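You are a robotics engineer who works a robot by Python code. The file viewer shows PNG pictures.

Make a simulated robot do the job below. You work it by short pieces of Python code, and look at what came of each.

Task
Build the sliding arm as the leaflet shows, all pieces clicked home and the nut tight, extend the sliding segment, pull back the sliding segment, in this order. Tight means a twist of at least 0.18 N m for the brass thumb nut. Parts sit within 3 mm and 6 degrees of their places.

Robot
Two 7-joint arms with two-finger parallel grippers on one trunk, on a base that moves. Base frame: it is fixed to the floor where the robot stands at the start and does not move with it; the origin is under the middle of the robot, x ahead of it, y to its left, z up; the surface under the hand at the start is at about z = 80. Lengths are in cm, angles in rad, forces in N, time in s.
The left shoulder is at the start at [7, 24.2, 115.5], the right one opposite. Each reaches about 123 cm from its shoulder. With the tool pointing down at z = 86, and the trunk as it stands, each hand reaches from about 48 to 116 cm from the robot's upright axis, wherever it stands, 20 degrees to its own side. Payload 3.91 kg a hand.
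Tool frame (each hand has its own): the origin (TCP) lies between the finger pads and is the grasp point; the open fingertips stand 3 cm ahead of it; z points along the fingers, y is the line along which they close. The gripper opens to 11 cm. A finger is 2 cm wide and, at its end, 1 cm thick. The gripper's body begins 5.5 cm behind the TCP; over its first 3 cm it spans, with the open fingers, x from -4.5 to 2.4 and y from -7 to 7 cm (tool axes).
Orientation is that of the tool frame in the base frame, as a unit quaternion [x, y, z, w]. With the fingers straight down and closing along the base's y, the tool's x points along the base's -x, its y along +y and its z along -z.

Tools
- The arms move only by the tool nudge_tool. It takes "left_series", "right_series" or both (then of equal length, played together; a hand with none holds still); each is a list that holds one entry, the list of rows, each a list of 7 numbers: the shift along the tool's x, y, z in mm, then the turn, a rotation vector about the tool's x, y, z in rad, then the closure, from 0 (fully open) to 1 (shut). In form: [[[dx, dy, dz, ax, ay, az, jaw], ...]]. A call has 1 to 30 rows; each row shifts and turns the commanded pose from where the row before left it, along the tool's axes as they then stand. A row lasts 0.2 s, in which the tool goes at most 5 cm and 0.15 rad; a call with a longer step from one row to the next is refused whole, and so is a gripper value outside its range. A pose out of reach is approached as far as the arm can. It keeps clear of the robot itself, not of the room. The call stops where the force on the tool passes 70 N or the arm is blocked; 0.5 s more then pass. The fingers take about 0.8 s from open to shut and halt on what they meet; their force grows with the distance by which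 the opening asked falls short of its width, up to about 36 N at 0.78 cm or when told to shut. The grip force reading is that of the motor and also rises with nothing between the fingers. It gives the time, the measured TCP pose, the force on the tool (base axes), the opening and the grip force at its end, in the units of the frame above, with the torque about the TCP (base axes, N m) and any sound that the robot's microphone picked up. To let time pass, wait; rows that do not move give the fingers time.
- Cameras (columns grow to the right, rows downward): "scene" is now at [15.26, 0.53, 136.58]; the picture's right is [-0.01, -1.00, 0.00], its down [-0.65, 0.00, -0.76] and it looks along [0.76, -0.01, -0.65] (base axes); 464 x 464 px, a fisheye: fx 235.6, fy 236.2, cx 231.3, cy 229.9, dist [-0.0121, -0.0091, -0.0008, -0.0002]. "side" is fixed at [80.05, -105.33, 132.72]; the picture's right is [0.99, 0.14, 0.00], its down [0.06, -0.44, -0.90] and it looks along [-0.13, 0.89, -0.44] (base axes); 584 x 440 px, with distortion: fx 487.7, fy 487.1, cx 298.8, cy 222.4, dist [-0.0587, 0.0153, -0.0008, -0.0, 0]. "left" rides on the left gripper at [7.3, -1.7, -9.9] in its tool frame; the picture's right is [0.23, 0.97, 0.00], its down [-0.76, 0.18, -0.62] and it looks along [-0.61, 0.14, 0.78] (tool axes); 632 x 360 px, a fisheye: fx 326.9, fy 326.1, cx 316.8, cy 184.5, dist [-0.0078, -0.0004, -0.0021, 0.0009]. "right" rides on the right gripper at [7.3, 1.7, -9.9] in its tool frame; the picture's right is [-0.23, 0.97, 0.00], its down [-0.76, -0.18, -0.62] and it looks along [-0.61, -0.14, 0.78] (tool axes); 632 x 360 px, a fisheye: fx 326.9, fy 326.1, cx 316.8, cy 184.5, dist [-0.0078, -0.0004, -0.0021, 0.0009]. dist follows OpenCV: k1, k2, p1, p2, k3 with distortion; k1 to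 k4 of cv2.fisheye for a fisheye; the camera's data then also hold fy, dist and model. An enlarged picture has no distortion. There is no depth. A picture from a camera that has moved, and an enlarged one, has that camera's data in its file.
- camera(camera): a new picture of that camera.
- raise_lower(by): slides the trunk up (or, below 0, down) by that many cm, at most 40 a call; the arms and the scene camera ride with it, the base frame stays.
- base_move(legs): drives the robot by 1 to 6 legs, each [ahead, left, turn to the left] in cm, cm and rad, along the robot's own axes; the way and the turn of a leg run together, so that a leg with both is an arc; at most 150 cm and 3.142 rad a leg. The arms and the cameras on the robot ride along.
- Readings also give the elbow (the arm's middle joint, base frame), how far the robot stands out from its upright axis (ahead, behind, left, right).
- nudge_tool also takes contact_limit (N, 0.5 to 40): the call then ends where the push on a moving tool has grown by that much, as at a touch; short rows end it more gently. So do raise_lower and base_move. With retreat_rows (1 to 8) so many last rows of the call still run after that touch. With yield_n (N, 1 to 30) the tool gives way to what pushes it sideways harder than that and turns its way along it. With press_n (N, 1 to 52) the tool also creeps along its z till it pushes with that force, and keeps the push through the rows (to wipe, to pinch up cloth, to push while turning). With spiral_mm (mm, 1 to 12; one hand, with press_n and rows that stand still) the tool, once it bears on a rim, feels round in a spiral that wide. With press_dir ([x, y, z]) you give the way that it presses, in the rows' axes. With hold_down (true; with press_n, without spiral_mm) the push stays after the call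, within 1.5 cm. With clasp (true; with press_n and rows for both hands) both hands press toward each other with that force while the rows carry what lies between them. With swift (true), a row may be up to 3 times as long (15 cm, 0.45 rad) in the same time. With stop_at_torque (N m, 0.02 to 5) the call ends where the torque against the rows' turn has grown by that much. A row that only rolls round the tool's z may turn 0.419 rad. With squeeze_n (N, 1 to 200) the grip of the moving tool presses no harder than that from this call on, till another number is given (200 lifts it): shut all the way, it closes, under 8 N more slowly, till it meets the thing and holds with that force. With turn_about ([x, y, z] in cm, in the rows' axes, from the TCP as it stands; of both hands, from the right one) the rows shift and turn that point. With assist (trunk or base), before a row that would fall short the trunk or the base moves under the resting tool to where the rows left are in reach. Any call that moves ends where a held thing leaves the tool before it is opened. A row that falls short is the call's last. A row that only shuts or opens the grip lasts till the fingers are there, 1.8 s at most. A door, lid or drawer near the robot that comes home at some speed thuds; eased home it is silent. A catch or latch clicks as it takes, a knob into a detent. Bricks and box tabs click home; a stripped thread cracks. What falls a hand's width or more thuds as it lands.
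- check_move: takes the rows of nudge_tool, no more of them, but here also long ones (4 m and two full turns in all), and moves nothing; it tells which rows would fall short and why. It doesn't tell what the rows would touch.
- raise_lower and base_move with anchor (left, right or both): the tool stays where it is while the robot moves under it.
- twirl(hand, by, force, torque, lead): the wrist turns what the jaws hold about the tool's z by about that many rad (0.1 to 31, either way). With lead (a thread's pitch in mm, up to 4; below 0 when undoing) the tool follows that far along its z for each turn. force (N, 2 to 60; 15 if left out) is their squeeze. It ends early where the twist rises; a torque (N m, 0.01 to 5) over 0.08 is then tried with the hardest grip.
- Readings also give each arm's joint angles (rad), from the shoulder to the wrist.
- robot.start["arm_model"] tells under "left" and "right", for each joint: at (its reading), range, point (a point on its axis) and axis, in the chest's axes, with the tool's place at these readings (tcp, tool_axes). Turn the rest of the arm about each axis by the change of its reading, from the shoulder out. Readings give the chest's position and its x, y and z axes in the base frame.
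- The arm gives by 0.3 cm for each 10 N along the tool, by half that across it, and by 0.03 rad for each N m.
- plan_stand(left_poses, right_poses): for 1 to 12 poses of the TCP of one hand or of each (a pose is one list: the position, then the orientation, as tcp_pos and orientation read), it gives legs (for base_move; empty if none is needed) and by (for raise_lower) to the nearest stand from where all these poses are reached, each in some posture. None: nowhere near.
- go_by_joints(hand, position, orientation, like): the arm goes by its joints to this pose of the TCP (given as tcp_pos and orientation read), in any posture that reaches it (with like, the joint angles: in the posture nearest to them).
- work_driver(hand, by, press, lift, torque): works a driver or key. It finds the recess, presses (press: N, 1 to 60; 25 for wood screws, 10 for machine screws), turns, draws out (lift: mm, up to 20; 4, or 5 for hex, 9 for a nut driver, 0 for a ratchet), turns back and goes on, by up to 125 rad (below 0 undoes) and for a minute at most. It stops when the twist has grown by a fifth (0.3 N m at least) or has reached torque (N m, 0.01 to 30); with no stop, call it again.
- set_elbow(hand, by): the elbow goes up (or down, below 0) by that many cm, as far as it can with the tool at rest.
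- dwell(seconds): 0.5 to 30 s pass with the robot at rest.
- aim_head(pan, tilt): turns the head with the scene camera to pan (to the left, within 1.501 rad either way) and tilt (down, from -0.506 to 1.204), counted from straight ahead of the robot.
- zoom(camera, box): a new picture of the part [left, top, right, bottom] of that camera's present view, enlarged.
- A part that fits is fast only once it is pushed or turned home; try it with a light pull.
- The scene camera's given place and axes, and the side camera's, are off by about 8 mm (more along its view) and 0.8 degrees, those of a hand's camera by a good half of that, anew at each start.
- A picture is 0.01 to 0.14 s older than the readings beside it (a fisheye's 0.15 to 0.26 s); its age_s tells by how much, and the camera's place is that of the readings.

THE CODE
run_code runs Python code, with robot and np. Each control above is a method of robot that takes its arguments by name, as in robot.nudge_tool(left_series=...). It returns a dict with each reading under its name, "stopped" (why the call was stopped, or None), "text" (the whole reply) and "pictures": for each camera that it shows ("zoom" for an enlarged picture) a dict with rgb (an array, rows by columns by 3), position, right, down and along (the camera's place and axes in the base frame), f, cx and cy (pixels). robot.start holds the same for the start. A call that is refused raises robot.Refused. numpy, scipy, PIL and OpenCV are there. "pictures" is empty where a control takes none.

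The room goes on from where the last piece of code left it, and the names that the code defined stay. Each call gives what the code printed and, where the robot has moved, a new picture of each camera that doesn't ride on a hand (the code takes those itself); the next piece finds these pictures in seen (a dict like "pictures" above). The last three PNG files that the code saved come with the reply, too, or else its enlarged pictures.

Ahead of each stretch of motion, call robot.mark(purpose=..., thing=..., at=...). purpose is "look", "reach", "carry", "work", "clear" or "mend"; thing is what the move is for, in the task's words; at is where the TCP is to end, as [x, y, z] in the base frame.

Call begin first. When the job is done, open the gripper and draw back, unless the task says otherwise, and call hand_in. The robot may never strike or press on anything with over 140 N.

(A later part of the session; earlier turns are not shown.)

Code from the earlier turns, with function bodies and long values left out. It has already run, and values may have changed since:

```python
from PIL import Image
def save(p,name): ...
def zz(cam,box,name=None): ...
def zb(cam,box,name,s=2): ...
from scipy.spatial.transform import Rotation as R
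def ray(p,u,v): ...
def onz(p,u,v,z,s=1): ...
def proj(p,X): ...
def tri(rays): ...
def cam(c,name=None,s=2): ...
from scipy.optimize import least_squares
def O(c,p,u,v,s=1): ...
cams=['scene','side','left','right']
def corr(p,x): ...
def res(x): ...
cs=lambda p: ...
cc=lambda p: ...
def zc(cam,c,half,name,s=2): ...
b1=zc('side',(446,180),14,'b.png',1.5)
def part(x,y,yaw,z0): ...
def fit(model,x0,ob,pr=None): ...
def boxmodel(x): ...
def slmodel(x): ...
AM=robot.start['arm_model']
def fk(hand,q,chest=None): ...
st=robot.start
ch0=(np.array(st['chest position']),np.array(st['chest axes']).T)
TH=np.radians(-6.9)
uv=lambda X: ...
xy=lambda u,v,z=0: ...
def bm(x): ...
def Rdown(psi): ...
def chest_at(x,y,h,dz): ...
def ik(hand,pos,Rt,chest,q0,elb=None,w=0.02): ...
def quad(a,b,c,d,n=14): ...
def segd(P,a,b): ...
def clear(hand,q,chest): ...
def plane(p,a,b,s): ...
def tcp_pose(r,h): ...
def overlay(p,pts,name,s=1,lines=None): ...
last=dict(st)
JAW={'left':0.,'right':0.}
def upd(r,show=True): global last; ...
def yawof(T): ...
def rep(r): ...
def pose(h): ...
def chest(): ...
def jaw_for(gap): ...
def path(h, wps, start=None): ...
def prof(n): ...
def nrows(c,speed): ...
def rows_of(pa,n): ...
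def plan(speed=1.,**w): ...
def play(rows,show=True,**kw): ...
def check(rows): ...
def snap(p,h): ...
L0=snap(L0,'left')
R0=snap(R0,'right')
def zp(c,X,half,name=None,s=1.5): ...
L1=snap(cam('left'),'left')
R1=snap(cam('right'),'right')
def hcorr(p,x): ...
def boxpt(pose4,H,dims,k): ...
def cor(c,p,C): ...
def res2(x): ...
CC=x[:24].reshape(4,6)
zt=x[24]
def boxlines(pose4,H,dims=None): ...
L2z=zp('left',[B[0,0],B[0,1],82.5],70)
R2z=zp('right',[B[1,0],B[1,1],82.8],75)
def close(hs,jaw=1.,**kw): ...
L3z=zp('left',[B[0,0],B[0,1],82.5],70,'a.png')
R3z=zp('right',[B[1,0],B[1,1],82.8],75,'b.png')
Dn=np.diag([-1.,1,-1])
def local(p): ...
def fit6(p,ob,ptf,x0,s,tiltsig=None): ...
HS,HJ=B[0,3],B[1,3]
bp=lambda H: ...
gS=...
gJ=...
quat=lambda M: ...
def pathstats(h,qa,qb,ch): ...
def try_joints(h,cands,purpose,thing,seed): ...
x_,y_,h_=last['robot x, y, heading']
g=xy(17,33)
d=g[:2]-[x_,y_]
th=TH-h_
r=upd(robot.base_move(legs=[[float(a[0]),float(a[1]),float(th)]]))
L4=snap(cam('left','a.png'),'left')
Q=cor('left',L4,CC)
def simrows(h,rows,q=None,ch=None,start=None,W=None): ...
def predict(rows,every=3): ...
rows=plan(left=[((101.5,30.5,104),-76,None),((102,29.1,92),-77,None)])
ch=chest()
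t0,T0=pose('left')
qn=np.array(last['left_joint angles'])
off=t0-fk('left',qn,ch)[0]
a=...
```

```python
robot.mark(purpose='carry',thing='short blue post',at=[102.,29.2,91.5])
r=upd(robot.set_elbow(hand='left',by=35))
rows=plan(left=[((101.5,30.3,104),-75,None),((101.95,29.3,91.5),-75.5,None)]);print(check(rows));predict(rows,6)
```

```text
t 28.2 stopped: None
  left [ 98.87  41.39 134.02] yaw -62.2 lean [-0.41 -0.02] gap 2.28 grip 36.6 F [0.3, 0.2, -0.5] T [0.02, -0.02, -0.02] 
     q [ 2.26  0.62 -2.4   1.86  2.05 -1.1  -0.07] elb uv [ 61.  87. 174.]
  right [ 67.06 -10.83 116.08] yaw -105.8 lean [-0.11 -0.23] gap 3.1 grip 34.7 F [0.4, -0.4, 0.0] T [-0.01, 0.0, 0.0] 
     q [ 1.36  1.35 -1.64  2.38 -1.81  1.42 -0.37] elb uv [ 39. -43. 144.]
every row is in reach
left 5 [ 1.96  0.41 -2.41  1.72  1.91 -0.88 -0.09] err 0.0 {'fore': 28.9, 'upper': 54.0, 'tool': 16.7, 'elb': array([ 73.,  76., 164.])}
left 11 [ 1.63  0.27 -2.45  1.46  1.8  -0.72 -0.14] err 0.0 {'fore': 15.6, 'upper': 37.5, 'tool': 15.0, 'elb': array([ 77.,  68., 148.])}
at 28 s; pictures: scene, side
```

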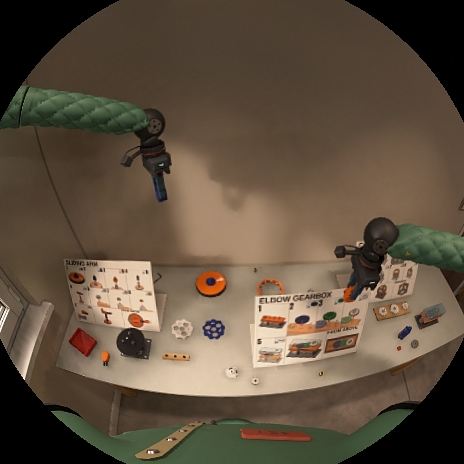

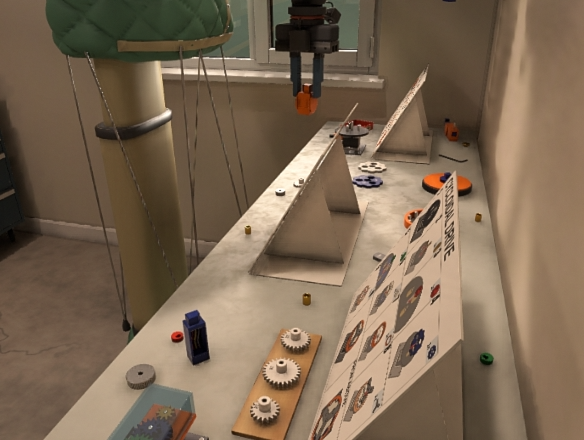

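```python
rows=plan(left=[((101.5,30.3,106),-75,None),((101.95,29.4,94),-75.5,None)])
r=play(rows)
L5z=zp('left',[102,29.2,84.5],55,'a.png');L5=snap(cam('left','b.png'),'left')
```

```text
t 31.6 stopped: None
  left [102.36  29.47  93.81] yaw -75.8 lean [-0.07 -0.09] gap 2.28 grip 36.0 F [0.0, 0.0, -0.2] T [0.0, 0.01, 0.04] 
     q [ 1.53  0.41 -2.18  1.48  1.58 -0.93 -0.11] elb uv [ 75.  76. 143.]
  right [ 67.05 -10.86 116.08] yaw -105.8 lean [-0.11 -0.23] gap 3.1 grip 34.3 F [0.2, -0.1, -0.3] T [-0.02, 0.02, -0.03] 
     q [ 1.37  1.35 -1.64  2.38 -1.8   1.43 -0.37] elb uv [ 39. -43. 144.]
  * left joints allow a turn about the tool's z of [2.793, -3.142]
at 32 s; pictures: scene, side, a.png, b.png
```

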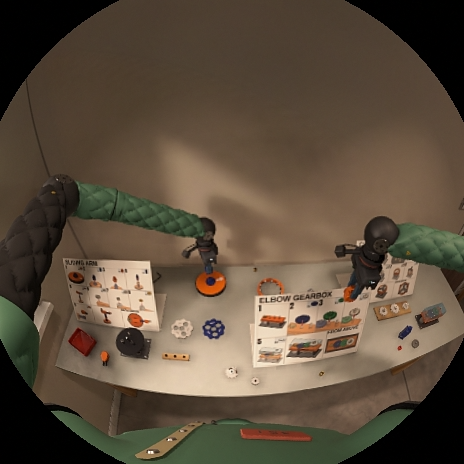

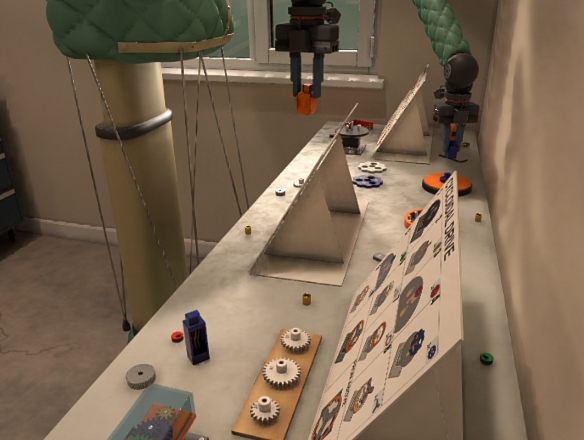

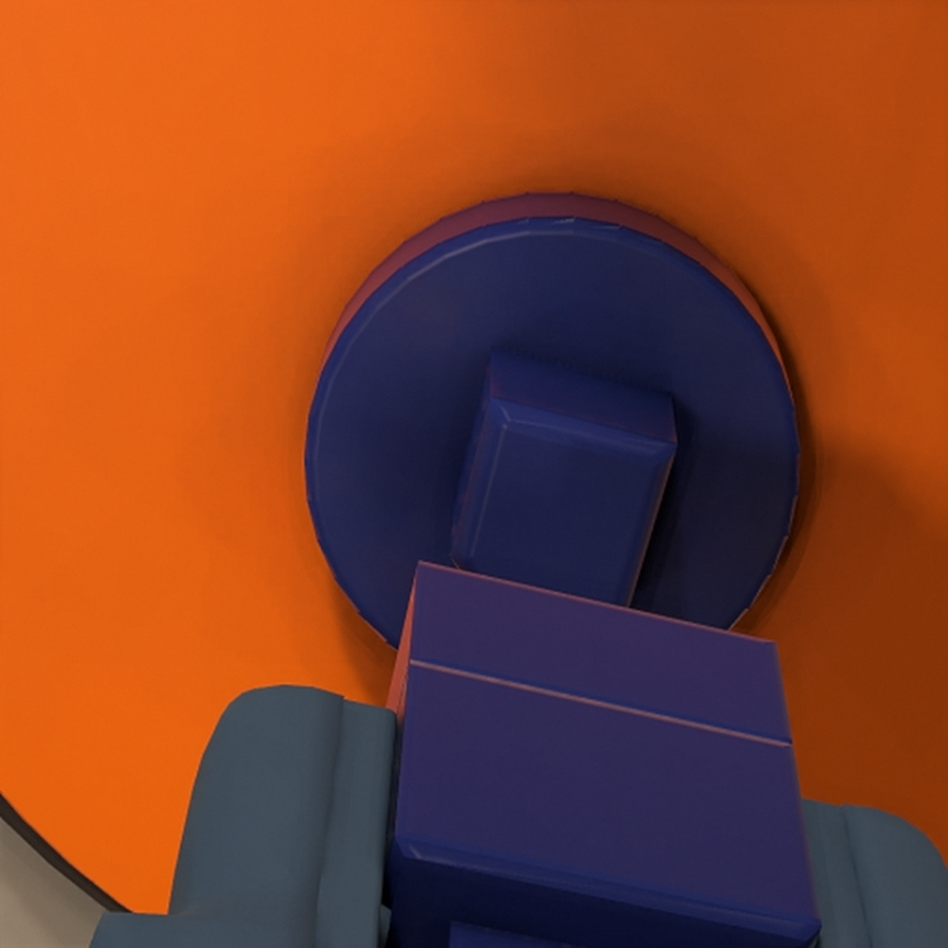

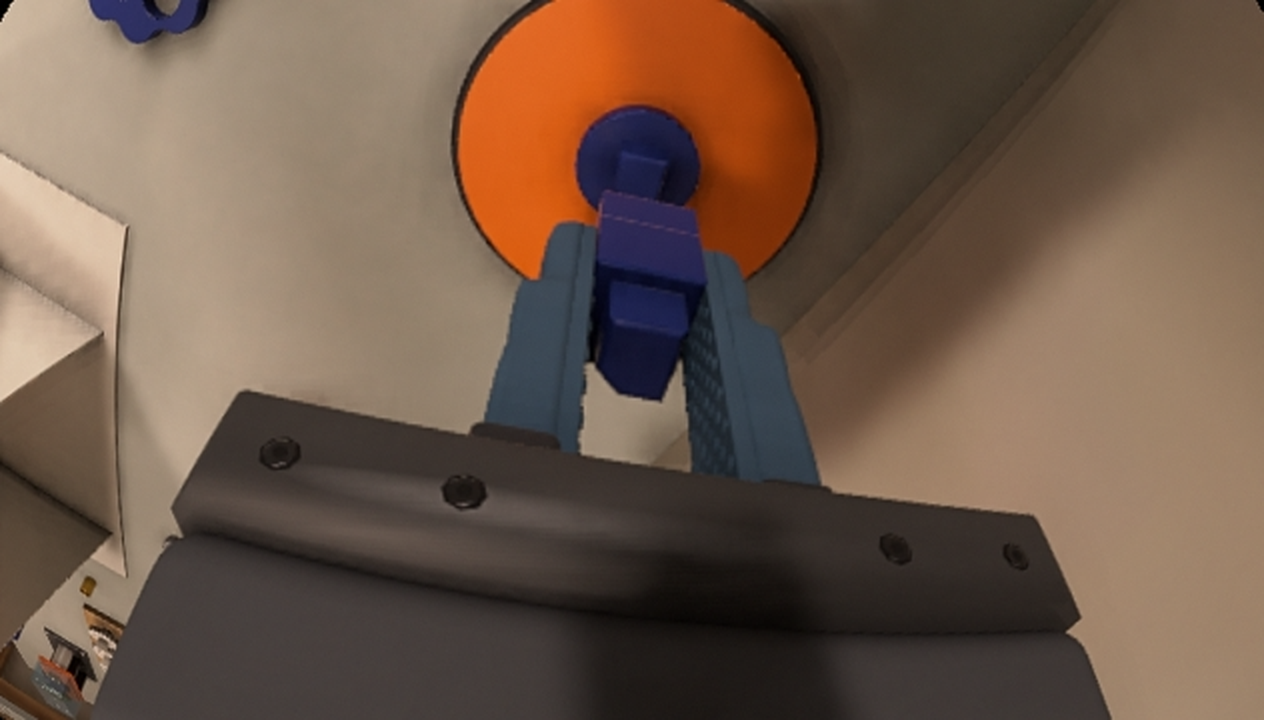

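```python
def px(u,v,s): return ((u+.5)/s-.5,(v+.5)/s-.5)
def fitpeg(ob,x0,circ=None,zprior=None):
    # ob: (corrected picture,(X,Y,Z) in part frame,u,v,s,sigma cm); x = x,y,yaw,z
    def f(x):
        T=part(*x[:4]);r=[]
        for q,k,u,v,s,sg in ob:
            o,d=ray(q,*px(u,v,s));r+=list(np.cross(T(*k)-o,d)/sg)
        for q,zc_,u,v,s,sg in (circ or []):
            P=onz(q,u,v,x[3]+zc_,s);r.append((np.hypot(*(P[:2]-x[:2]))-x[4])/sg)
        if zprior: r.append((x[3]-zprior[0])/zprior[1])
        return np.array(r)
    so=least_squares(f,x0);print('fit',so.x[[0,1,3]],'yaw %.2f'%np.degrees(so.x[2]),so.x[4:],'rms',np.sqrt(np.mean(so.fun**2)).round(2));return so.x
Q=cor('left',L5z,CC);Qs=cor('side',b1,CC);a_,b_,h_=1.0,.79,1.23
obL=[(Q,(-a_,-b_,0),493,349,1.5,.02),(Q,(-a_,b_,0),672,393,1.5,.02),(Q,(-a_,-b_,h_),491,398,1.5,.015),(Q,(-a_,b_,h_),677,443,1.5,.015),(Q,(.42,-b_,h_),452,555,1.5,.05)]
ci=[(Q,-.05,u,v,1.5,.015) for u,v in[(305,460),(530,217),(799,450),(319,543),(770,576),(357,618),(620,226)]]
obS=[(Qs,k,u,v,1.5,.3) for k,u,v in[((-1,-.8,1.23),395,173),((-1,-.8,0),386,267),((.42,-.8,0),423,303),((.42,-.8,1.23),434,209),((1,-.22,1.23),497,222),((-1,.8,1.23),520,168)]]
xb=fitpeg(obL+obS,[102,29.2,-1.32,83.1,2.2],ci)
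xb2=fitpeg(obL,[102,29.2,-1.32,83.1,2.2],ci)
gS2=fit6(L5z,[(('b',-1,-1,0),419,561),(('b',-1,1,0),776,642),(('b',-1,-1,1),394,838),(('b',-1,1,1),821,921)],bp(HS),gS,1.5,0.01)
Q=cor('left',L5,CC)
for u,v in[(800,332),(1000,130),(1080,30),(850,330),(1000,165),(1115,10)]: print(uv(onz(Q,u,v,zt,2)))
```

```text
fit [102.51  29.2   83.  ] yaw -77.09 [2.19] rms 0.7
fit [102.53  29.17  82.9 ] yaw -77.07 [2.2] rms 0.77
fit pos [ 0.05 -0.01 -4.59] rot deg [-0.09  0.92  0.25] rms mm 0.08
[109.44  38.28  80.22]
[109.7   51.33  80.22]
[109.37  57.32  80.22]
[111.38  39.79  80.22]
[110.93  50.25  80.22]
[110.05  59.43  80.22]
at 32 s; pictures: none, as the robot has not moved
```

```python
def held_lines(g,lines):
    Rm=R.from_rotvec(g[3:6]).as_matrix();return [(g[:3]+Rm@a,g[:3]+Rm@b) for a,b in lines]
t,T=pose('left')
L5y=zp('left',t+T@[0,0,1.5],70)
print({k:v for k,v in L5y.items() if k in('f','cx','cy')},{k:v for k,v in L5z.items() if k in('f','cx','cy')},{k:v for k,v in L3z.items() if k in('f','cx','cy')})
for p in(L3z,L5z,L5y):
    q=local(p);print(q['position'],q['along'],q['right'])
a=overlay(local(L5y),[],None,1,held_lines(gS,boxlines([0,0,0,0],HS)));b=overlay(local(L5z),[],None,1,held_lines(gS,boxlines([0,0,0,0],HS)))
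Image.fromarray(np.hstack([a,b])).save('a.png')
```

```text
{'f': 1406.1, 'cx': 319.0, 'cy': 443.3} {'f': 1660.3, 'cx': 355.5, 'cy': 840.3} {'f': 1406.1, 'cx': 335.9, 'cy': 442.1}
[-7.75 -1.87 10.73] [ 0.61  0.14 -0.78] [-0.23  0.97  0.  ]
[-7.79 -1.96 10.66] [ 0.61  0.14 -0.78] [-0.23  0.97 -0.  ]
[-7.79 -1.96 10.66] [ 0.61  0.14 -0.78] [-0.23  0.97 -0.  ]
at 32 s; pictures: a.png
```

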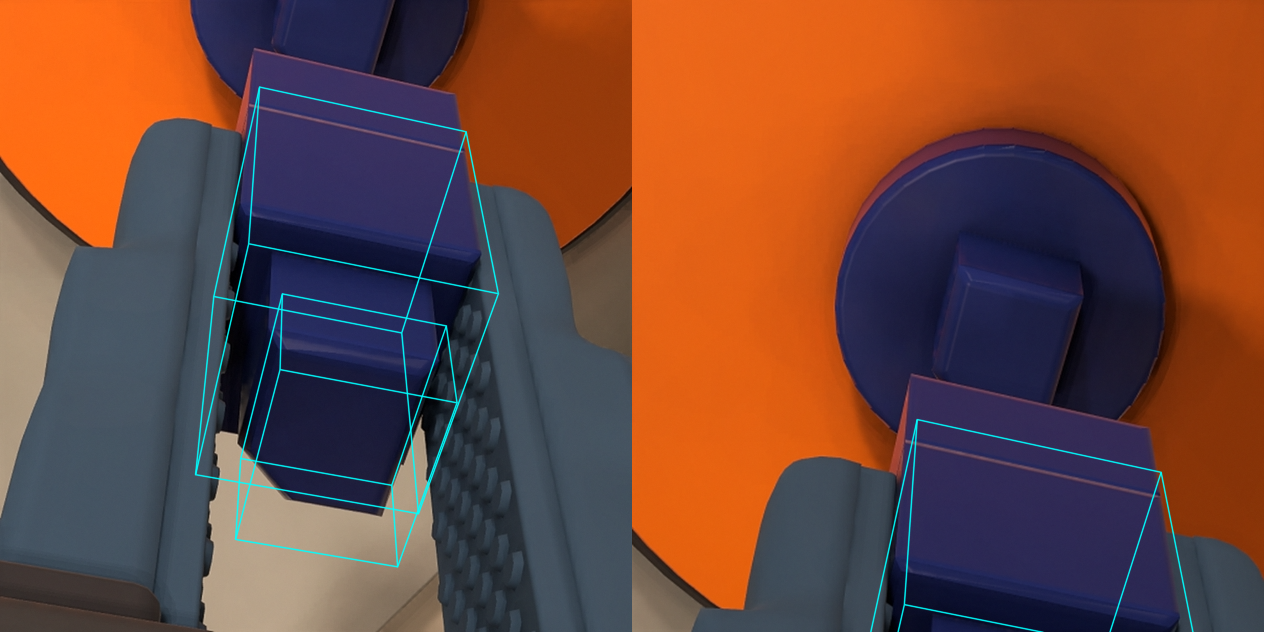

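```python
def rawlocal(p):
    t,T=p['tool'];return T.T@(p['position']-t),T.T@np.array([p['right'],p['down'],p['along']]).T
CAMT={}
t,T=pose('right');R4z=zp('right',t+T@[0,0,1.5],75,'b.png')
for h,ps in(('left',[L0,L1,L2z,L3z,L4,L5]),('right',[R0,R1,R2z,R3z,R4z])):
    P=np.array([rawlocal(p)[0] for p in ps]);print(P);A=R.from_matrix([rawlocal(p)[1] for p in ps]);CAMT[h]=(P.mean(0),A.mean().as_matrix());print(np.degrees((A*A.mean().inv()).as_rotvec()))
Image.fromarray(L5y['rgb']).resize((948,948),Image.LANCZOS).save('a.png')
Image.fromarray(overlay(local(R4z),[],None,1,held_lines(gJ,boxlines([0,0,0,0],HJ)))).save('c.png')
```

```text
[[ 7.23 -1.67 -9.83]
 [ 7.3  -1.72 -9.81]
 [ 7.23 -1.55 -9.72]
 [ 7.35 -1.59 -9.94]
 [ 7.33 -1.75 -9.76]
 [ 7.39 -1.68 -9.87]]
[[ 0.15  0.13 -0.04]
 [-0.07  0.06 -0.13]
 [-0.13  0.05  0.11]
 [-0.06 -0.07  0.11]
 [ 0.   -0.17  0.  ]
 [ 0.11  0.01 -0.06]]
[[ 7.44  1.85 -9.86]
 [ 7.43  1.84 -9.77]
 [ 7.57  1.81 -9.89]
 [ 7.4   1.73 -9.81]
 [ 7.38  1.67 -9.93]]
[[-0.11  0.13  0.07]
 [-0.02 -0.02 -0.01]
 [ 0.1  -0.11  0.09]
 [ 0.03  0.08  0.01]
 [-0.   -0.08 -0.15]]
at 32 s; pictures: b.png, a.png, c.png
```

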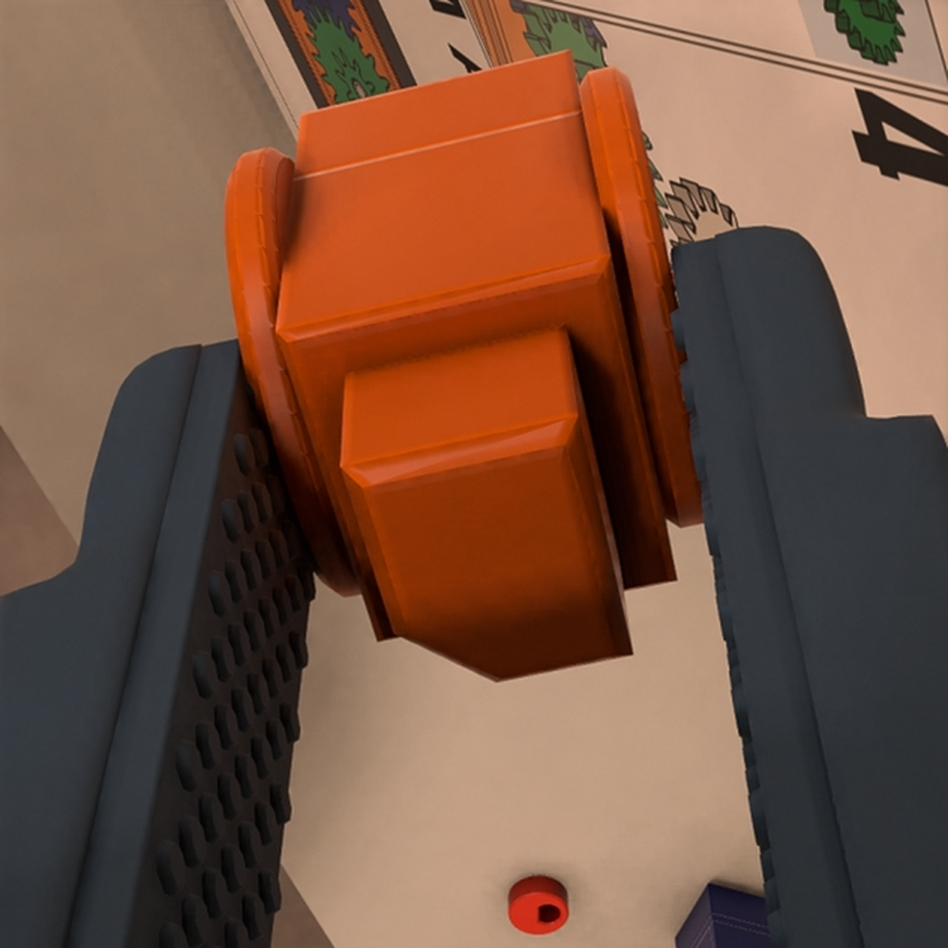

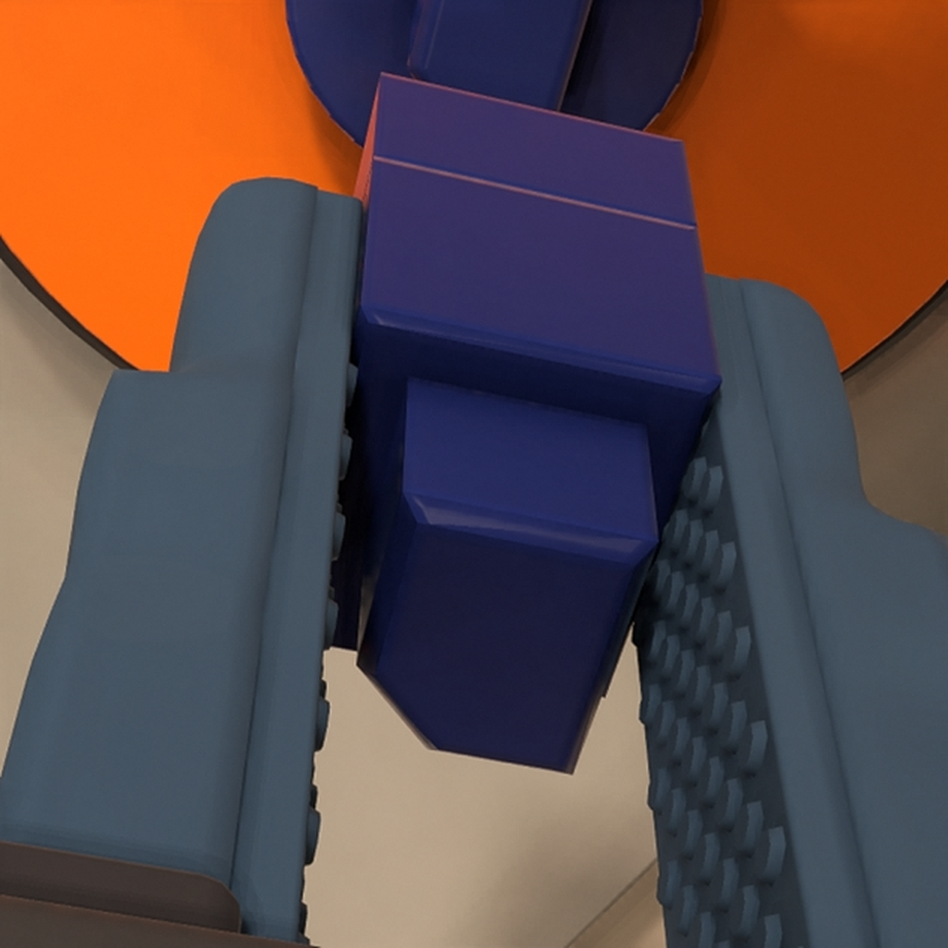

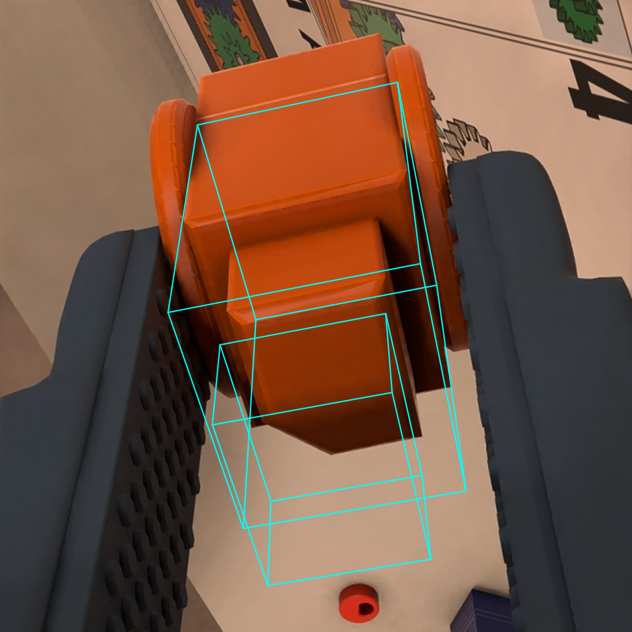

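```python
def local(p):
    h=p['hand'];x=CC[cams.index(h)];P,A=CAMT[h];q=dict(p);Rm=R.from_rotvec(x[3:]).as_matrix()
    q['position']=Dn@(P+x[:3]);M=Dn@Rm@A
    q['right'],q['down'],q['along']=M.T
    return q
def tool_from_cam(p):
    # tool pose implied by the picture's own camera data
    P,A=CAMT[p['hand']];T=R.from_matrix(np.array([p['right'],p['down'],p['along']]).T@A.T).as_matrix();return p['position']-T@P,T
gS=fit6(L5y,[(('b',-1,-1,0),381,72),(('b',-1,1,0),682,141),(('b',-1,-1,1),360,305),(('b',-1,1,1),721,376),(('p',-1,-1,0),408,378),(('p',-1,1,0),647,423),(('p',-1,-1,1),402,490),(('p',-1,1,1),659,540),(('p',1,1,1),573,773)],bp(HS),[0,0,-4.4,0,0,0],1.5,0.05)
gJ=fit6(R4z,[(('b',-1,-1,0),302,114),(('b',-1,1,0),571,50),(('b',-1,-1,1),275,330),(('b',-1,1,1),611,255),(('b',1,1,1),677,580),(('b',1,-1,1),377,641),(('p',-1,-1,0),345,374),(('p',-1,1,0),567,326),(('p',-1,-1,1),340,465),(('p',-1,1,1),579,415),(('p',1,1,1),633,654)],bp(HJ),[0,0,-5,0,0,0],1.5,0.1)
print(tool_from_cam(L5y)[0],pose('left')[0])
```

```text
fit pos [ 0.13  0.02 -4.64] rot deg [-0.11  1.13  0.02] rms mm 0.07
fit pos [ 0.03 -0.18 -6.09] rot deg [-1.77 -0.88 -0.19] rms mm 0.04
[102.31  29.55  93.85] [102.36  29.47  93.81]
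at 32 s; pictures: none, as the robot has not moved
```

```python
def tool_for(g,pos,yaw,k=1.):
    # tool pose that puts the held part (seat g) upright at pos, yaw(rad)
    Rg=R.from_rotvec([g[3]*k,g[4]*k,g[5]]).as_matrix();M=R.from_euler('z',yaw).as_matrix()@Rg.T
    return np.array(pos)-M@g[:3],M@Dn
def rel_rows(h,frm,wps,speed=.5):
    pa=path(h,wps,frm);return {h:rows_of(pa,nrows(pa[1][-1],speed))}
tp,TT=tool_for(gS,[xb[0],xb[1],xb[3]+1.35+.7],xb[2],.7)
robot.mark(purpose='carry',thing='short blue post',at=[float(v) for v in tp])
r=play(rel_rows('left',tool_from_cam(L5z),[(tp,TT,None)],.4))
L6z=zp('left',[xb[0],xb[1],85],55,'a.png');print(tool_from_cam(L6z)[0],tp)
```

```text
t 32.7 stopped: None
  left [102.18  29.44  89.72] yaw -76.7 lean [ 0.49 -0.68] gap 2.28 grip 35.8 F [0.0, 0.7, 1.1] T [0.0, -0.01, 0.0] 
     q [ 1.47  0.39 -2.19  1.43  1.55 -0.89 -0.13] elb uv [ 75.  75. 140.]
  right [ 67.06 -10.86 116.09] yaw -105.8 lean [-0.11 -0.23] gap 3.1 grip 34.3 F [0.6, 0.7, 0.2] T [0.02, -0.01, -0.01] 
     q [ 1.36  1.35 -1.64  2.38 -1.81  1.42 -0.37] elb uv [ 39. -43. 144.]
  * left joints allow a turn about the tool's z of [2.793, -3.142]
[102.17  29.6   89.69] [102.44  29.39  89.68]
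at 33 s; pictures: scene, side, a.png
```

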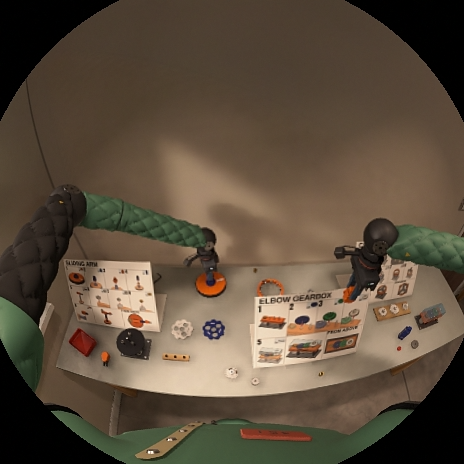

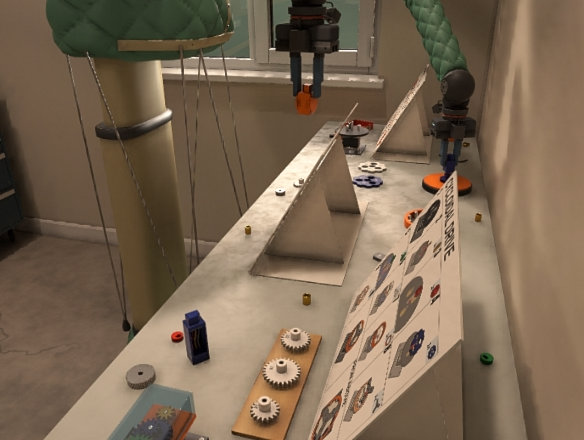

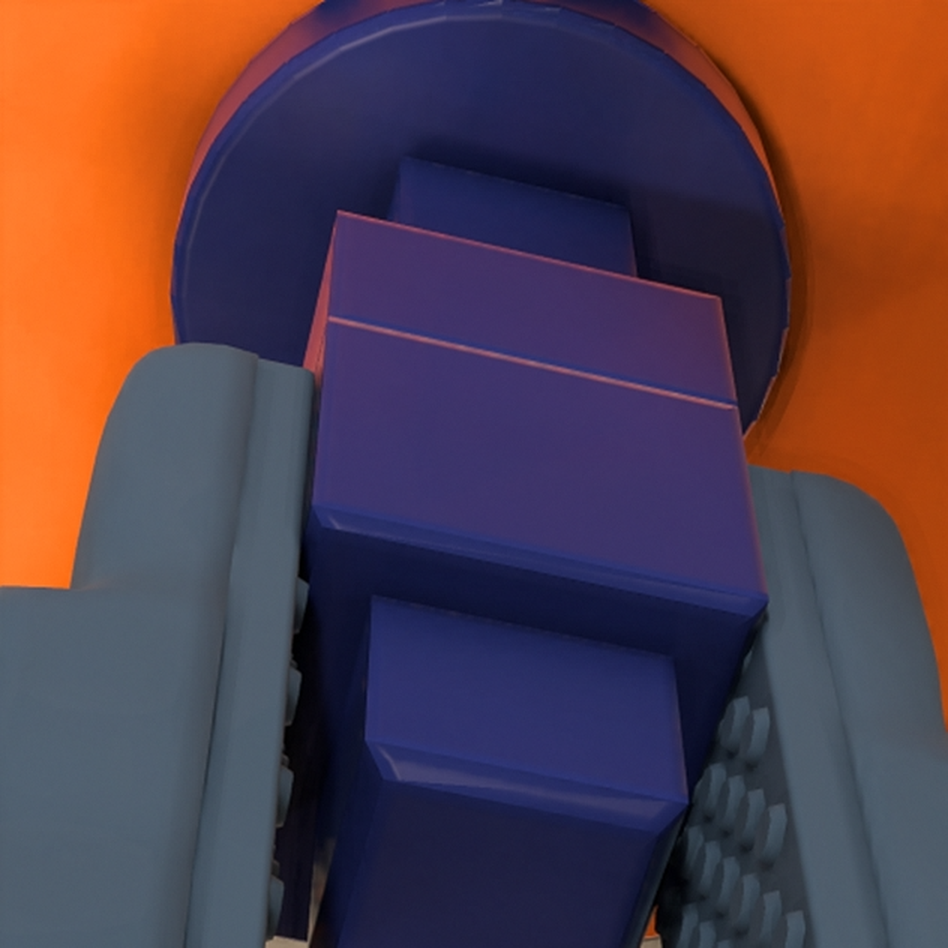

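```python
def worldpic(p):
    # hand picture in world axes, consistent with tool_from_cam
    t,T=tool_from_cam(p);q=local(p);M=T@Dn;q=dict(q);q['position']=t+M@q['position']
    for k in('right','down','along'):q[k]=M@q[k]
    return q
def held_world(p,g):
    t,T=tool_from_cam(p);M=T@Dn;Rw=M@R.from_rotvec(g[3:6]).as_matrix()
    return t+M@g[:3],np.degrees(np.arctan2(Rw[1,0],Rw[0,0])),np.degrees(Rw[:2,2])
Q=worldpic(L6z)
ob=[(Q,(-a_,-b_,0),405,157,1.5,.02),(Q,(-a_,b_,0),627,206,1.5,.02)]
ci=[(Q,-.05,u,v,1.5,.015) for u,v in[(171,290),(176,238),(490,2),(790,262),(782,362),(178,335)]]
xb3=fitpeg(ob,[102.5,29.2,-1.345,83.,2.19],ci,(83.0,.1))
print(held_world(L6z,gS))
g2=fit6(L6z,[(('b',-1,-1,0),337,210),(('b',-1,1,0),721,297),(('b',-1,-1,1),311,505),(('b',-1,1,1),769,596),(('p',-1,-1,0),372,597),(('p',-1,1,0),673,657),(('p',-1,-1,1),365,739),(('p',-1,1,1),689,802)],bp(HS),gS,1.5,0.05)
```

```text
fit [102.33  29.39  82.95] yaw -76.76 [2.16] rms 0.56
(array([102.26,  29.42,  85.06]), np.float64(-76.68929079742766), array([-0.1 , -0.42]))
fit pos [ 0.11  0.01 -4.59] rot deg [-0.04  1.09  0.04] rms mm 0.05
at 33 s; pictures: none, as the robot has not moved
```

```python
def wrow(h,d,jaw=None,rot=(0,0,0)):
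    t,T=pose(h);return [float(v) for v in list(T.T@np.array(d,float)*10)+list(T.T@np.array(rot,float))]+[JAW[h] if jaw is None else jaw]
def wmove(h,ds,show=True,**kw):
    rows=[wrow(h,*d) if isinstance(d[0],(list,tuple,np.ndarray)) else wrow(h,d) for d in ds]
    return play({h:rows},show,**kw)
robot.mark(purpose='work',thing='short blue post',at=[102.3,29.4,87.6])
r=wmove('left',[(.07,-.03,-.3)]+[(0,0,-.3)]*7,contact_limit=6)
print(r['text'][-300:])
L7z=zp('left',[xb[0],xb[1],84.5],60,'a.png')
```

```text
t 34.2 stopped: stopped in row 5 (left hand): the force on the tool changed by as much as was asked; the commanded pose now lies on the row's line, as far along as the tool got
  left [102.36  29.29  88.96] yaw -76.7 lean [ 0.49 -0.68] gap 2.28 grip 35.8 F [-0.7, -0.8, 0.2] T [-0.01, -0.03, 0.04] 
     q [ 1.46  0.38 -2.19  1.41  1.55 -0.88 -0.14] elb uv [ 75.  75. 140.]
  right [ 67.07 -10.87 116.07] yaw -105.8 lean [-0.11 -0.23] gap 3.1 grip 35.0 F [0.9, 0.3, -0.5] T [0.03, -0.03, 0.0] 
     q [ 1.36  1.35 -1.64  2.38 -1.81  1.42 -0.37] elb uv [ 39. -43. 144.]
  * left joints allow a turn about the tool's z of [2.793, -3.142]
  * stopped in row 5 (left hand) the force on the tool changed by as much as was asked; the commanded pose now lies on the row's line, as far along as the tool got
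, 30.46, 147.58]
chest axes: [[0.9923, -0.1233, -0.0091], [0.1233, 0.9924, 0.0027], [0.0087, -0.0038, 1.0]]
head pan, tilt: [-0.009, 0.707]
stopped in row 5 (left hand): the force on the tool changed by as much as was asked; the commanded pose now lies on the row's line, as far along as the tool got
at 34 s; pictures: scene, side, a.png
```

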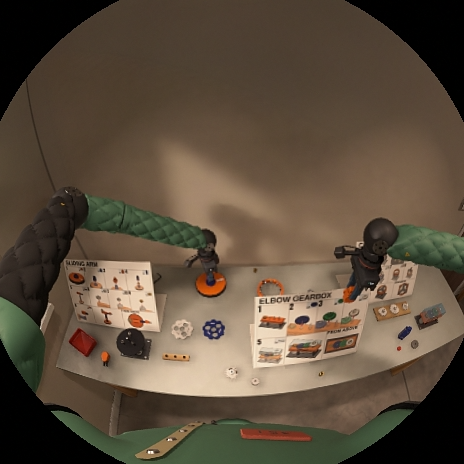

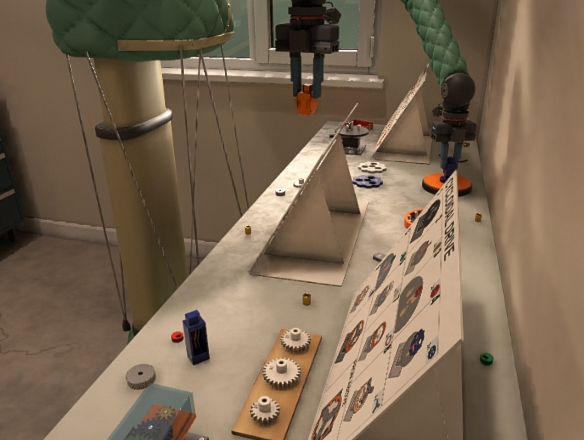

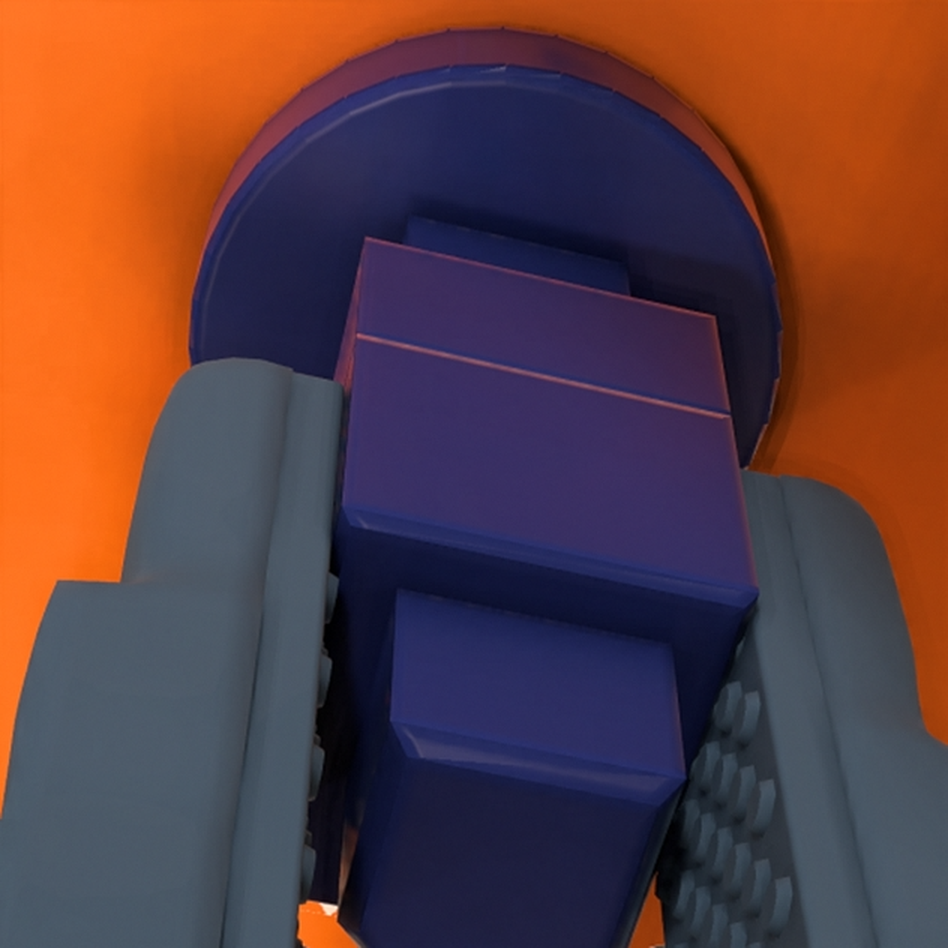

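```python
Q=worldpic(L7z)
ob=[(Q,(-a_,-b_,0),410,215,1.5,.02),(Q,(-a_,b_,0),624,262,1.5,.02)]
ci=[(Q,-.05,u,v,1.5,.015) for u,v in[(190,340),(194,288),(490,64),(781,315),(775,415),(395,76),(620,88)]]
g2=fit6(L7z,[(('b',-1,-1,0),365,236),(('b',-1,1,0),715,316),(('b',-1,-1,1),342,505),(('b',-1,1,1),759,589),(('p',-1,-1,0),397,589),(('p',-1,1,0),671,645),(('p',-1,-1,1),391,720),(('p',-1,1,1),686,777)],bp(HS),gS,1.5,0.05)
hw=held_world(L7z,g2);print(hw)
xb3=fitpeg(ob,[102.5,29.2,-1.345,83.,2.19],ci,(hw[0][2]-1.35,.1))
print('offset peg - part',xb3[:2]-hw[0][:2])
```

```text
fit pos [ 0.12  0.01 -4.62] rot deg [-0.09  1.16 -0.13] rms mm 0.06
(array([102.44,  29.28,  84.18]), np.float64(-76.87217277929781), array([-0.18, -0.5 ]))
fit [102.41  29.3   82.79] yaw -76.33 [2.2] rms 0.74
offset peg - part [-0.04  0.02]
at 34 s; pictures: none, as the robot has not moved
```

```python
def still(h,n): return {h:[[0,0,0,0,0,0,JAW[h]]]*n}
robot.mark(purpose='work',thing='short blue post',at=[102.3,29.3,87.6])
r=play(still('left',5),press_n=20,spiral_mm=3)
L8z=zp('left',[xb[0],xb[1],84.5],60,'a.png')
```

```text
t 36.7 stopped: stopped in row 5 (left hand): it sank and bears again, or is held from two sides; the commanded pose is now the measured one
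  left [102.31  29.45  87.7 ] yaw -76.9 lean [ 0.06 -1.22] gap 2.28 grip 36.0 F [-2.0, -0.1, 0.1] T [0.05, 0.01, 0.0] 
     q [ 1.43  0.38 -2.17  1.39  1.55 -0.88 -0.16] elb uv [ 75.  74. 138.]
  right [ 67.11 -10.86 116.07] yaw -105.8 lean [-0.11 -0.23] gap 3.1 grip 35.0 F [-0.1, 0.5, 0.1] T [0.0, -0.02, 0.01] 
     q [ 1.36  1.35 -1.64  2.38 -1.81  1.42 -0.37] elb uv [ 39. -43. 144.]
  * left_mean force [-2.04, 2.16, 7.92]
  * right_mean force [0.19, 0.09, -0.3]
  * left joints allow a turn about the tool's z of [2.793, -3.142]
  * the left tool went since the first touch [-0.01, 0.07, -1.17]
  * heard snap
  * stopped in row 5 (left hand) it sank and bears again, or is held from two sides; the commanded pose is now the measured one
at 37 s; pictures: scene, side, a.png
```

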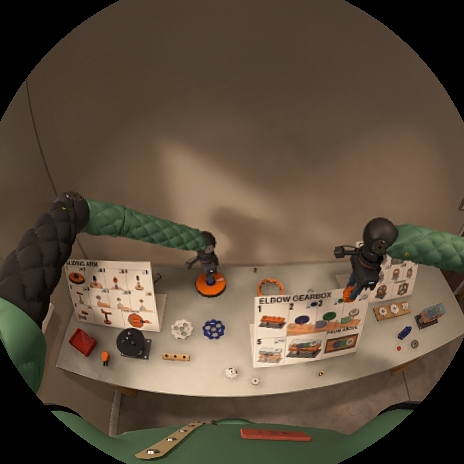

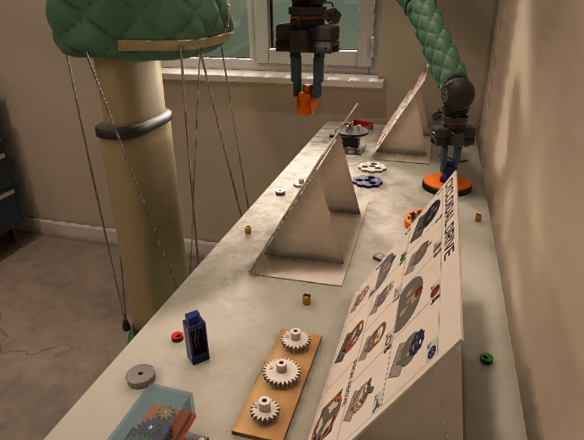

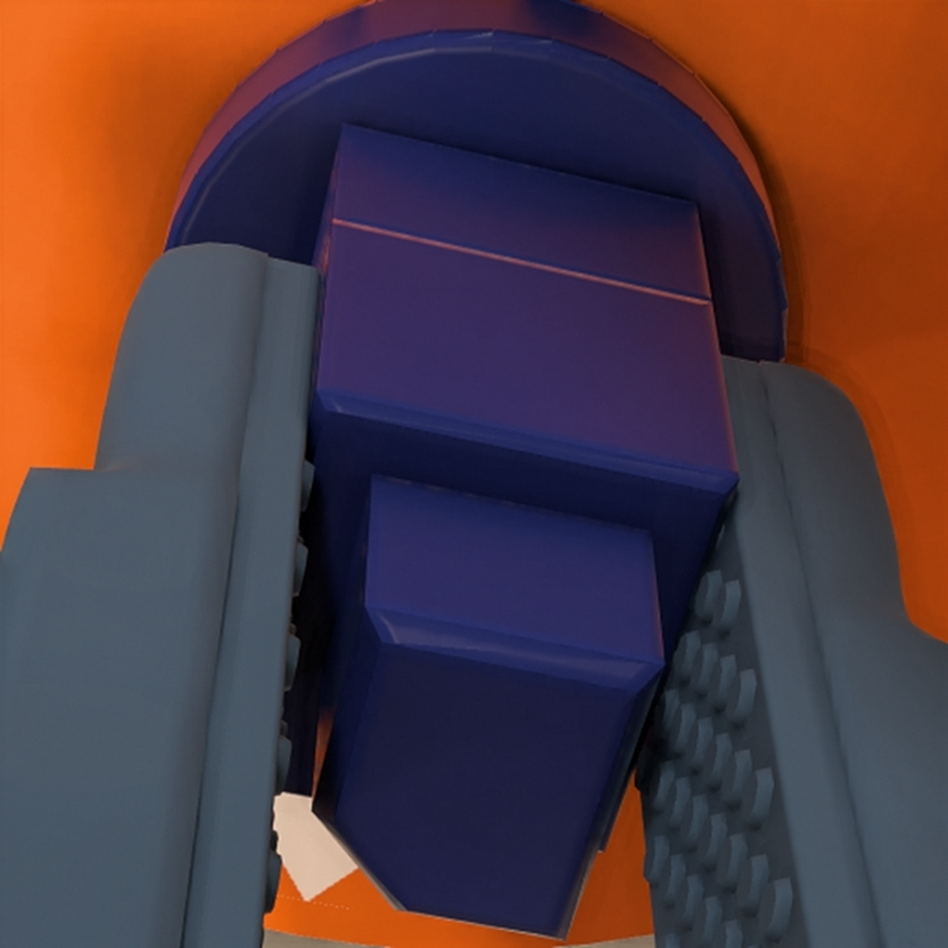

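```python
robot.mark(purpose='work',thing='short blue post (light pull)',at=[102.3,29.4,87.9])
r=wmove('left',[(0,0,.1),(0,0,.1),(0,0,0),(0,0,0),(0,0,0)])
L9z=zp('left',[xb[0],xb[1],84.5],60,'a.png')
```

```text
t 37.8 stopped: None
  left [102.31  29.45  87.7 ] yaw -76.9 lean [ 0.06 -1.22] gap 2.28 grip 36.0 F [-0.2, -0.6, -5.0] T [-0.02, 0.0, 0.02] 
     q [ 1.43  0.38 -2.17  1.39  1.55 -0.88 -0.16] elb uv [ 74.  75. 138.]
  right [ 66.87 -10.91 116.11] yaw -105.8 lean [-0.11 -0.23] gap 3.1 grip 34.7 F [-0.6, -0.1, -0.5] T [0.03, -0.02, 0.03] 
     q [ 1.36  1.35 -1.64  2.38 -1.81  1.42 -0.37] elb uv [ 39. -43. 144.]
  * left_mean force [-1.34, -0.47, -4.35]
  * right_mean force [0.17, -0.03, -0.4]
  * left joints allow a turn about the tool's z of [2.793, -3.142]
at 38 s; pictures: scene, side, a.png
```

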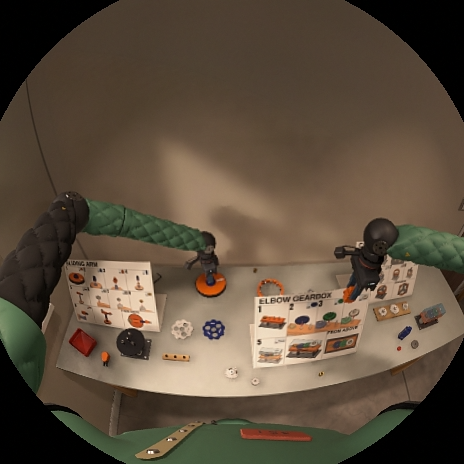

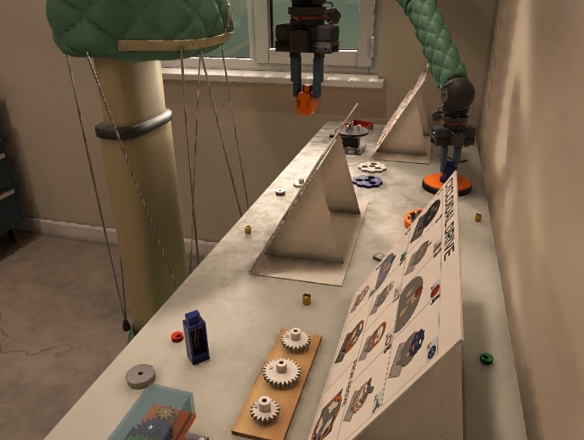

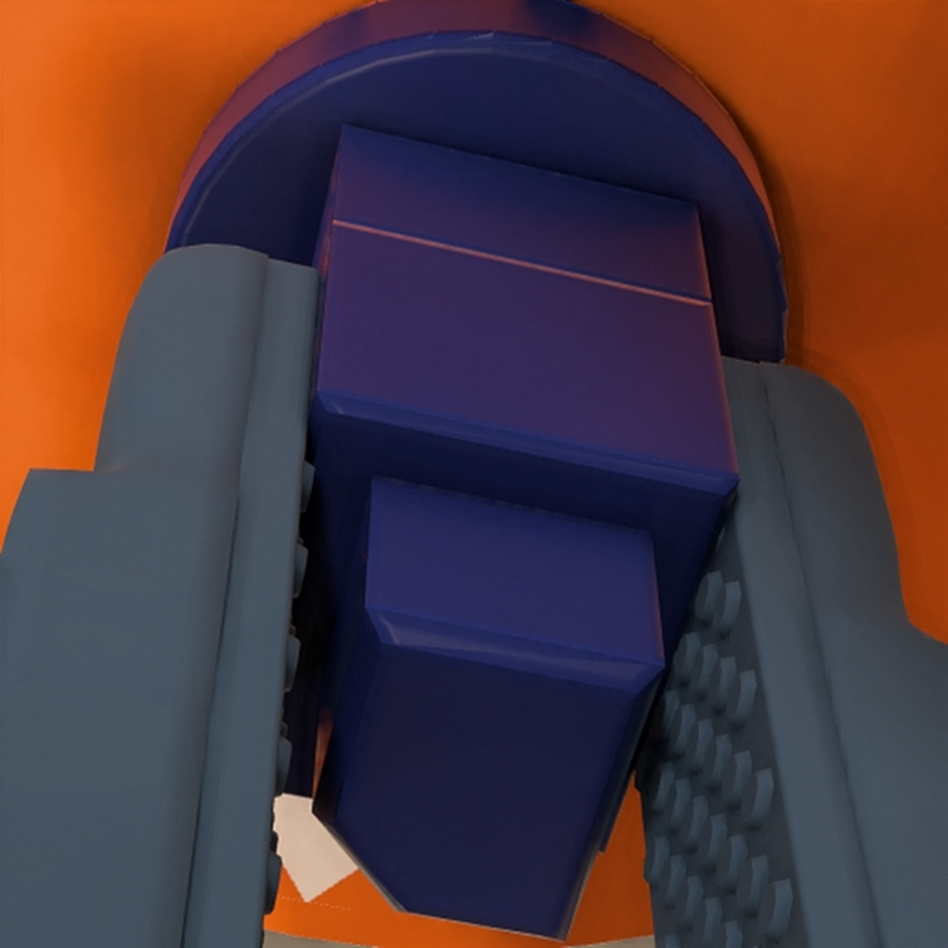

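```python
g2=fit6(L9z,[(('b',-1,-1,0),343,124),(('b',-1,1,0),695,203),(('b',-1,-1,1),317,391),(('b',-1,1,1),739,474),(('p',-1,-1,0),372,475),(('p',-1,1,0),650,531),(('p',-1,-1,1),365,606),(('p',-1,1,1),665,664),(('p',1,1,1),567,940)],bp(HS),gS,1.5,0.05)
AX=held_world(L9z,g2);print(AX)
tl=pose('left')[0]
wl=[(tl+[0,0,5],None,jaw_for(6)),((103,36,106),-55,jaw_for(7)),((106,58,114),20,jaw_for(7)),((109,74,108),85,jaw_for(6.5))]
tpj,TTj=tool_for(gJ,[AX[0][0],AX[0][1],AX[0][2]+HS+1.35+4.5],np.radians(AX[1]),.8)
print(tpj)
wr=[((80,0,118),-95,None),((98,20,113),-80,None),(tpj,TTj,None)]
rl=plan(left=wl);rr=plan(right=wr)
print(len(rl['left']),len(rr['right']));print(check(rl));print(check(rr));predict(rl);predict(rr)
```

```text
fit pos [ 0.15  0.03 -4.63] rot deg [0.22 0.71 0.24] rms mm 0.06
(array([102.27,  29.32,  83.11]), np.float64(-76.58892396072922), array([-0.08,  0.4 ]))
[102.31  29.28  98.61]
25 16
every row is in reach
right hand would fall short: row 13, 14, 15, 16 (row 13: the arm would meet the other arm; short by 2.3 cm and 0.017 rad; the last pose is in reach with the trunk moved by -20.0 cm; with assist the robot looks for a place from which the rows are in reach)
left 0 [ 1.45  0.39 -2.17  1.41  1.56 -0.89 -0.16] err 0.0 {'fore': 11.4, 'upper': 29.9, 'tool': 14.6, 'elb': array([ 75.,  74., 140.])}
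left 3 [ 1.6   0.49 -2.15  1.57  1.61 -0.99  0.04] err 0.0 {'fore': 18.4, 'upper': 37.7, 'tool': 12.6, 'elb': array([ 74.,  79., 147.])}
left 6 [ 1.71  0.62 -2.15  1.66  1.65 -1.05  0.34] err 0.0 {'fore': 21.4, 'upper': 43.4, 'tool': 9.3, 'elb': array([ 71.,  85., 152.])}
left 9 [ 1.77  0.72 -2.17  1.68  1.68 -1.08  0.64] err 0.0 {'fore': 22.7, 'upper': 46.6, 'tool': 8.6, 'elb': array([ 67.,  90., 154.])}
left 12 [ 1.81  0.82 -2.2   1.68  1.7  -1.1   0.93] err 0.0 {'fore': 24.4, 'upper': 49.1, 'tool': 10.0, 'elb': array([ 63.,  94., 155.])}
left 15 [ 1.83  0.89 -2.23  1.65  1.72 -1.11  1.21] err 0.0 {'fore': 25.0, 'upper': 50.5, 'tool': 10.6, 'elb': array([ 61.,  96., 155.])}
left 18 [ 1.84  0.94 -2.25  1.6   1.74 -1.1   1.5 ] err 0.0 {'fore': 24.2, 'upper': 51.0, 'tool': 10.0, 'elb': array([ 59.,  98., 155.])}
left 21 [ 1.81  0.96 -2.28  1.53  1.76 -1.07  1.79] err 0.0 {'fore': 22.1, 'upper': 50.6, 'tool': 8.4, 'elb': array([ 58.,  99., 154.])}
left 24 [ 1.78  0.97 -2.3   1.46  1.78 -1.04  1.99] err 0.0 {'fore': 20.0, 'upper': 49.6, 'tool': 6.9, 'elb': array([ 58., 100., 153.])}
right 0 [ 1.37  1.32 -1.64  2.36 -1.8   1.44 -0.37] err 0.0 {'fore': 25.8, 'upper': 48.8, 'tool': 10.5, 'elb': array([ 41., -43., 144.])}
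right 3 [ 1.41  1.06 -1.61  2.22 -1.75  1.48 -0.41] err 0.0 {'fore': 26.9, 'upper': 40.1, 'tool': 11.3, 'elb': array([ 53., -37., 142.])}
right 6 [ 1.42  0.8  -1.6   2.01 -1.73  1.49 -0.48] err 0.0 {'fore': 27.9, 'upper': 31.9, 'tool': 14.0, 'elb': array([ 64., -28., 141.])}
right 9 [ 1.41  0.56 -1.61  1.76 -1.74  1.48 -0.61] err 0.0 {'fore': 27.2, 'upper': 27.2, 'tool': 17.3, 'elb': array([ 72., -18., 139.])}
right 12 [ 1.34  0.36 -1.65  1.53 -1.79  1.4  -0.71] err 0.0 {'fore': 22.9, 'upper': 22.9, 'tool': 19.7, 'elb': array([ 75.,  -8., 135.])}
right 15 [ 1.26  0.26 -1.69  1.38 -1.85  1.31 -0.76] err 0.0 {'fore': 17.7, 'upper': 18.5, 'tool': 15.3, 'elb': array([ 75.,  -2., 131.])}
at 38 s; pictures: scene, side
```

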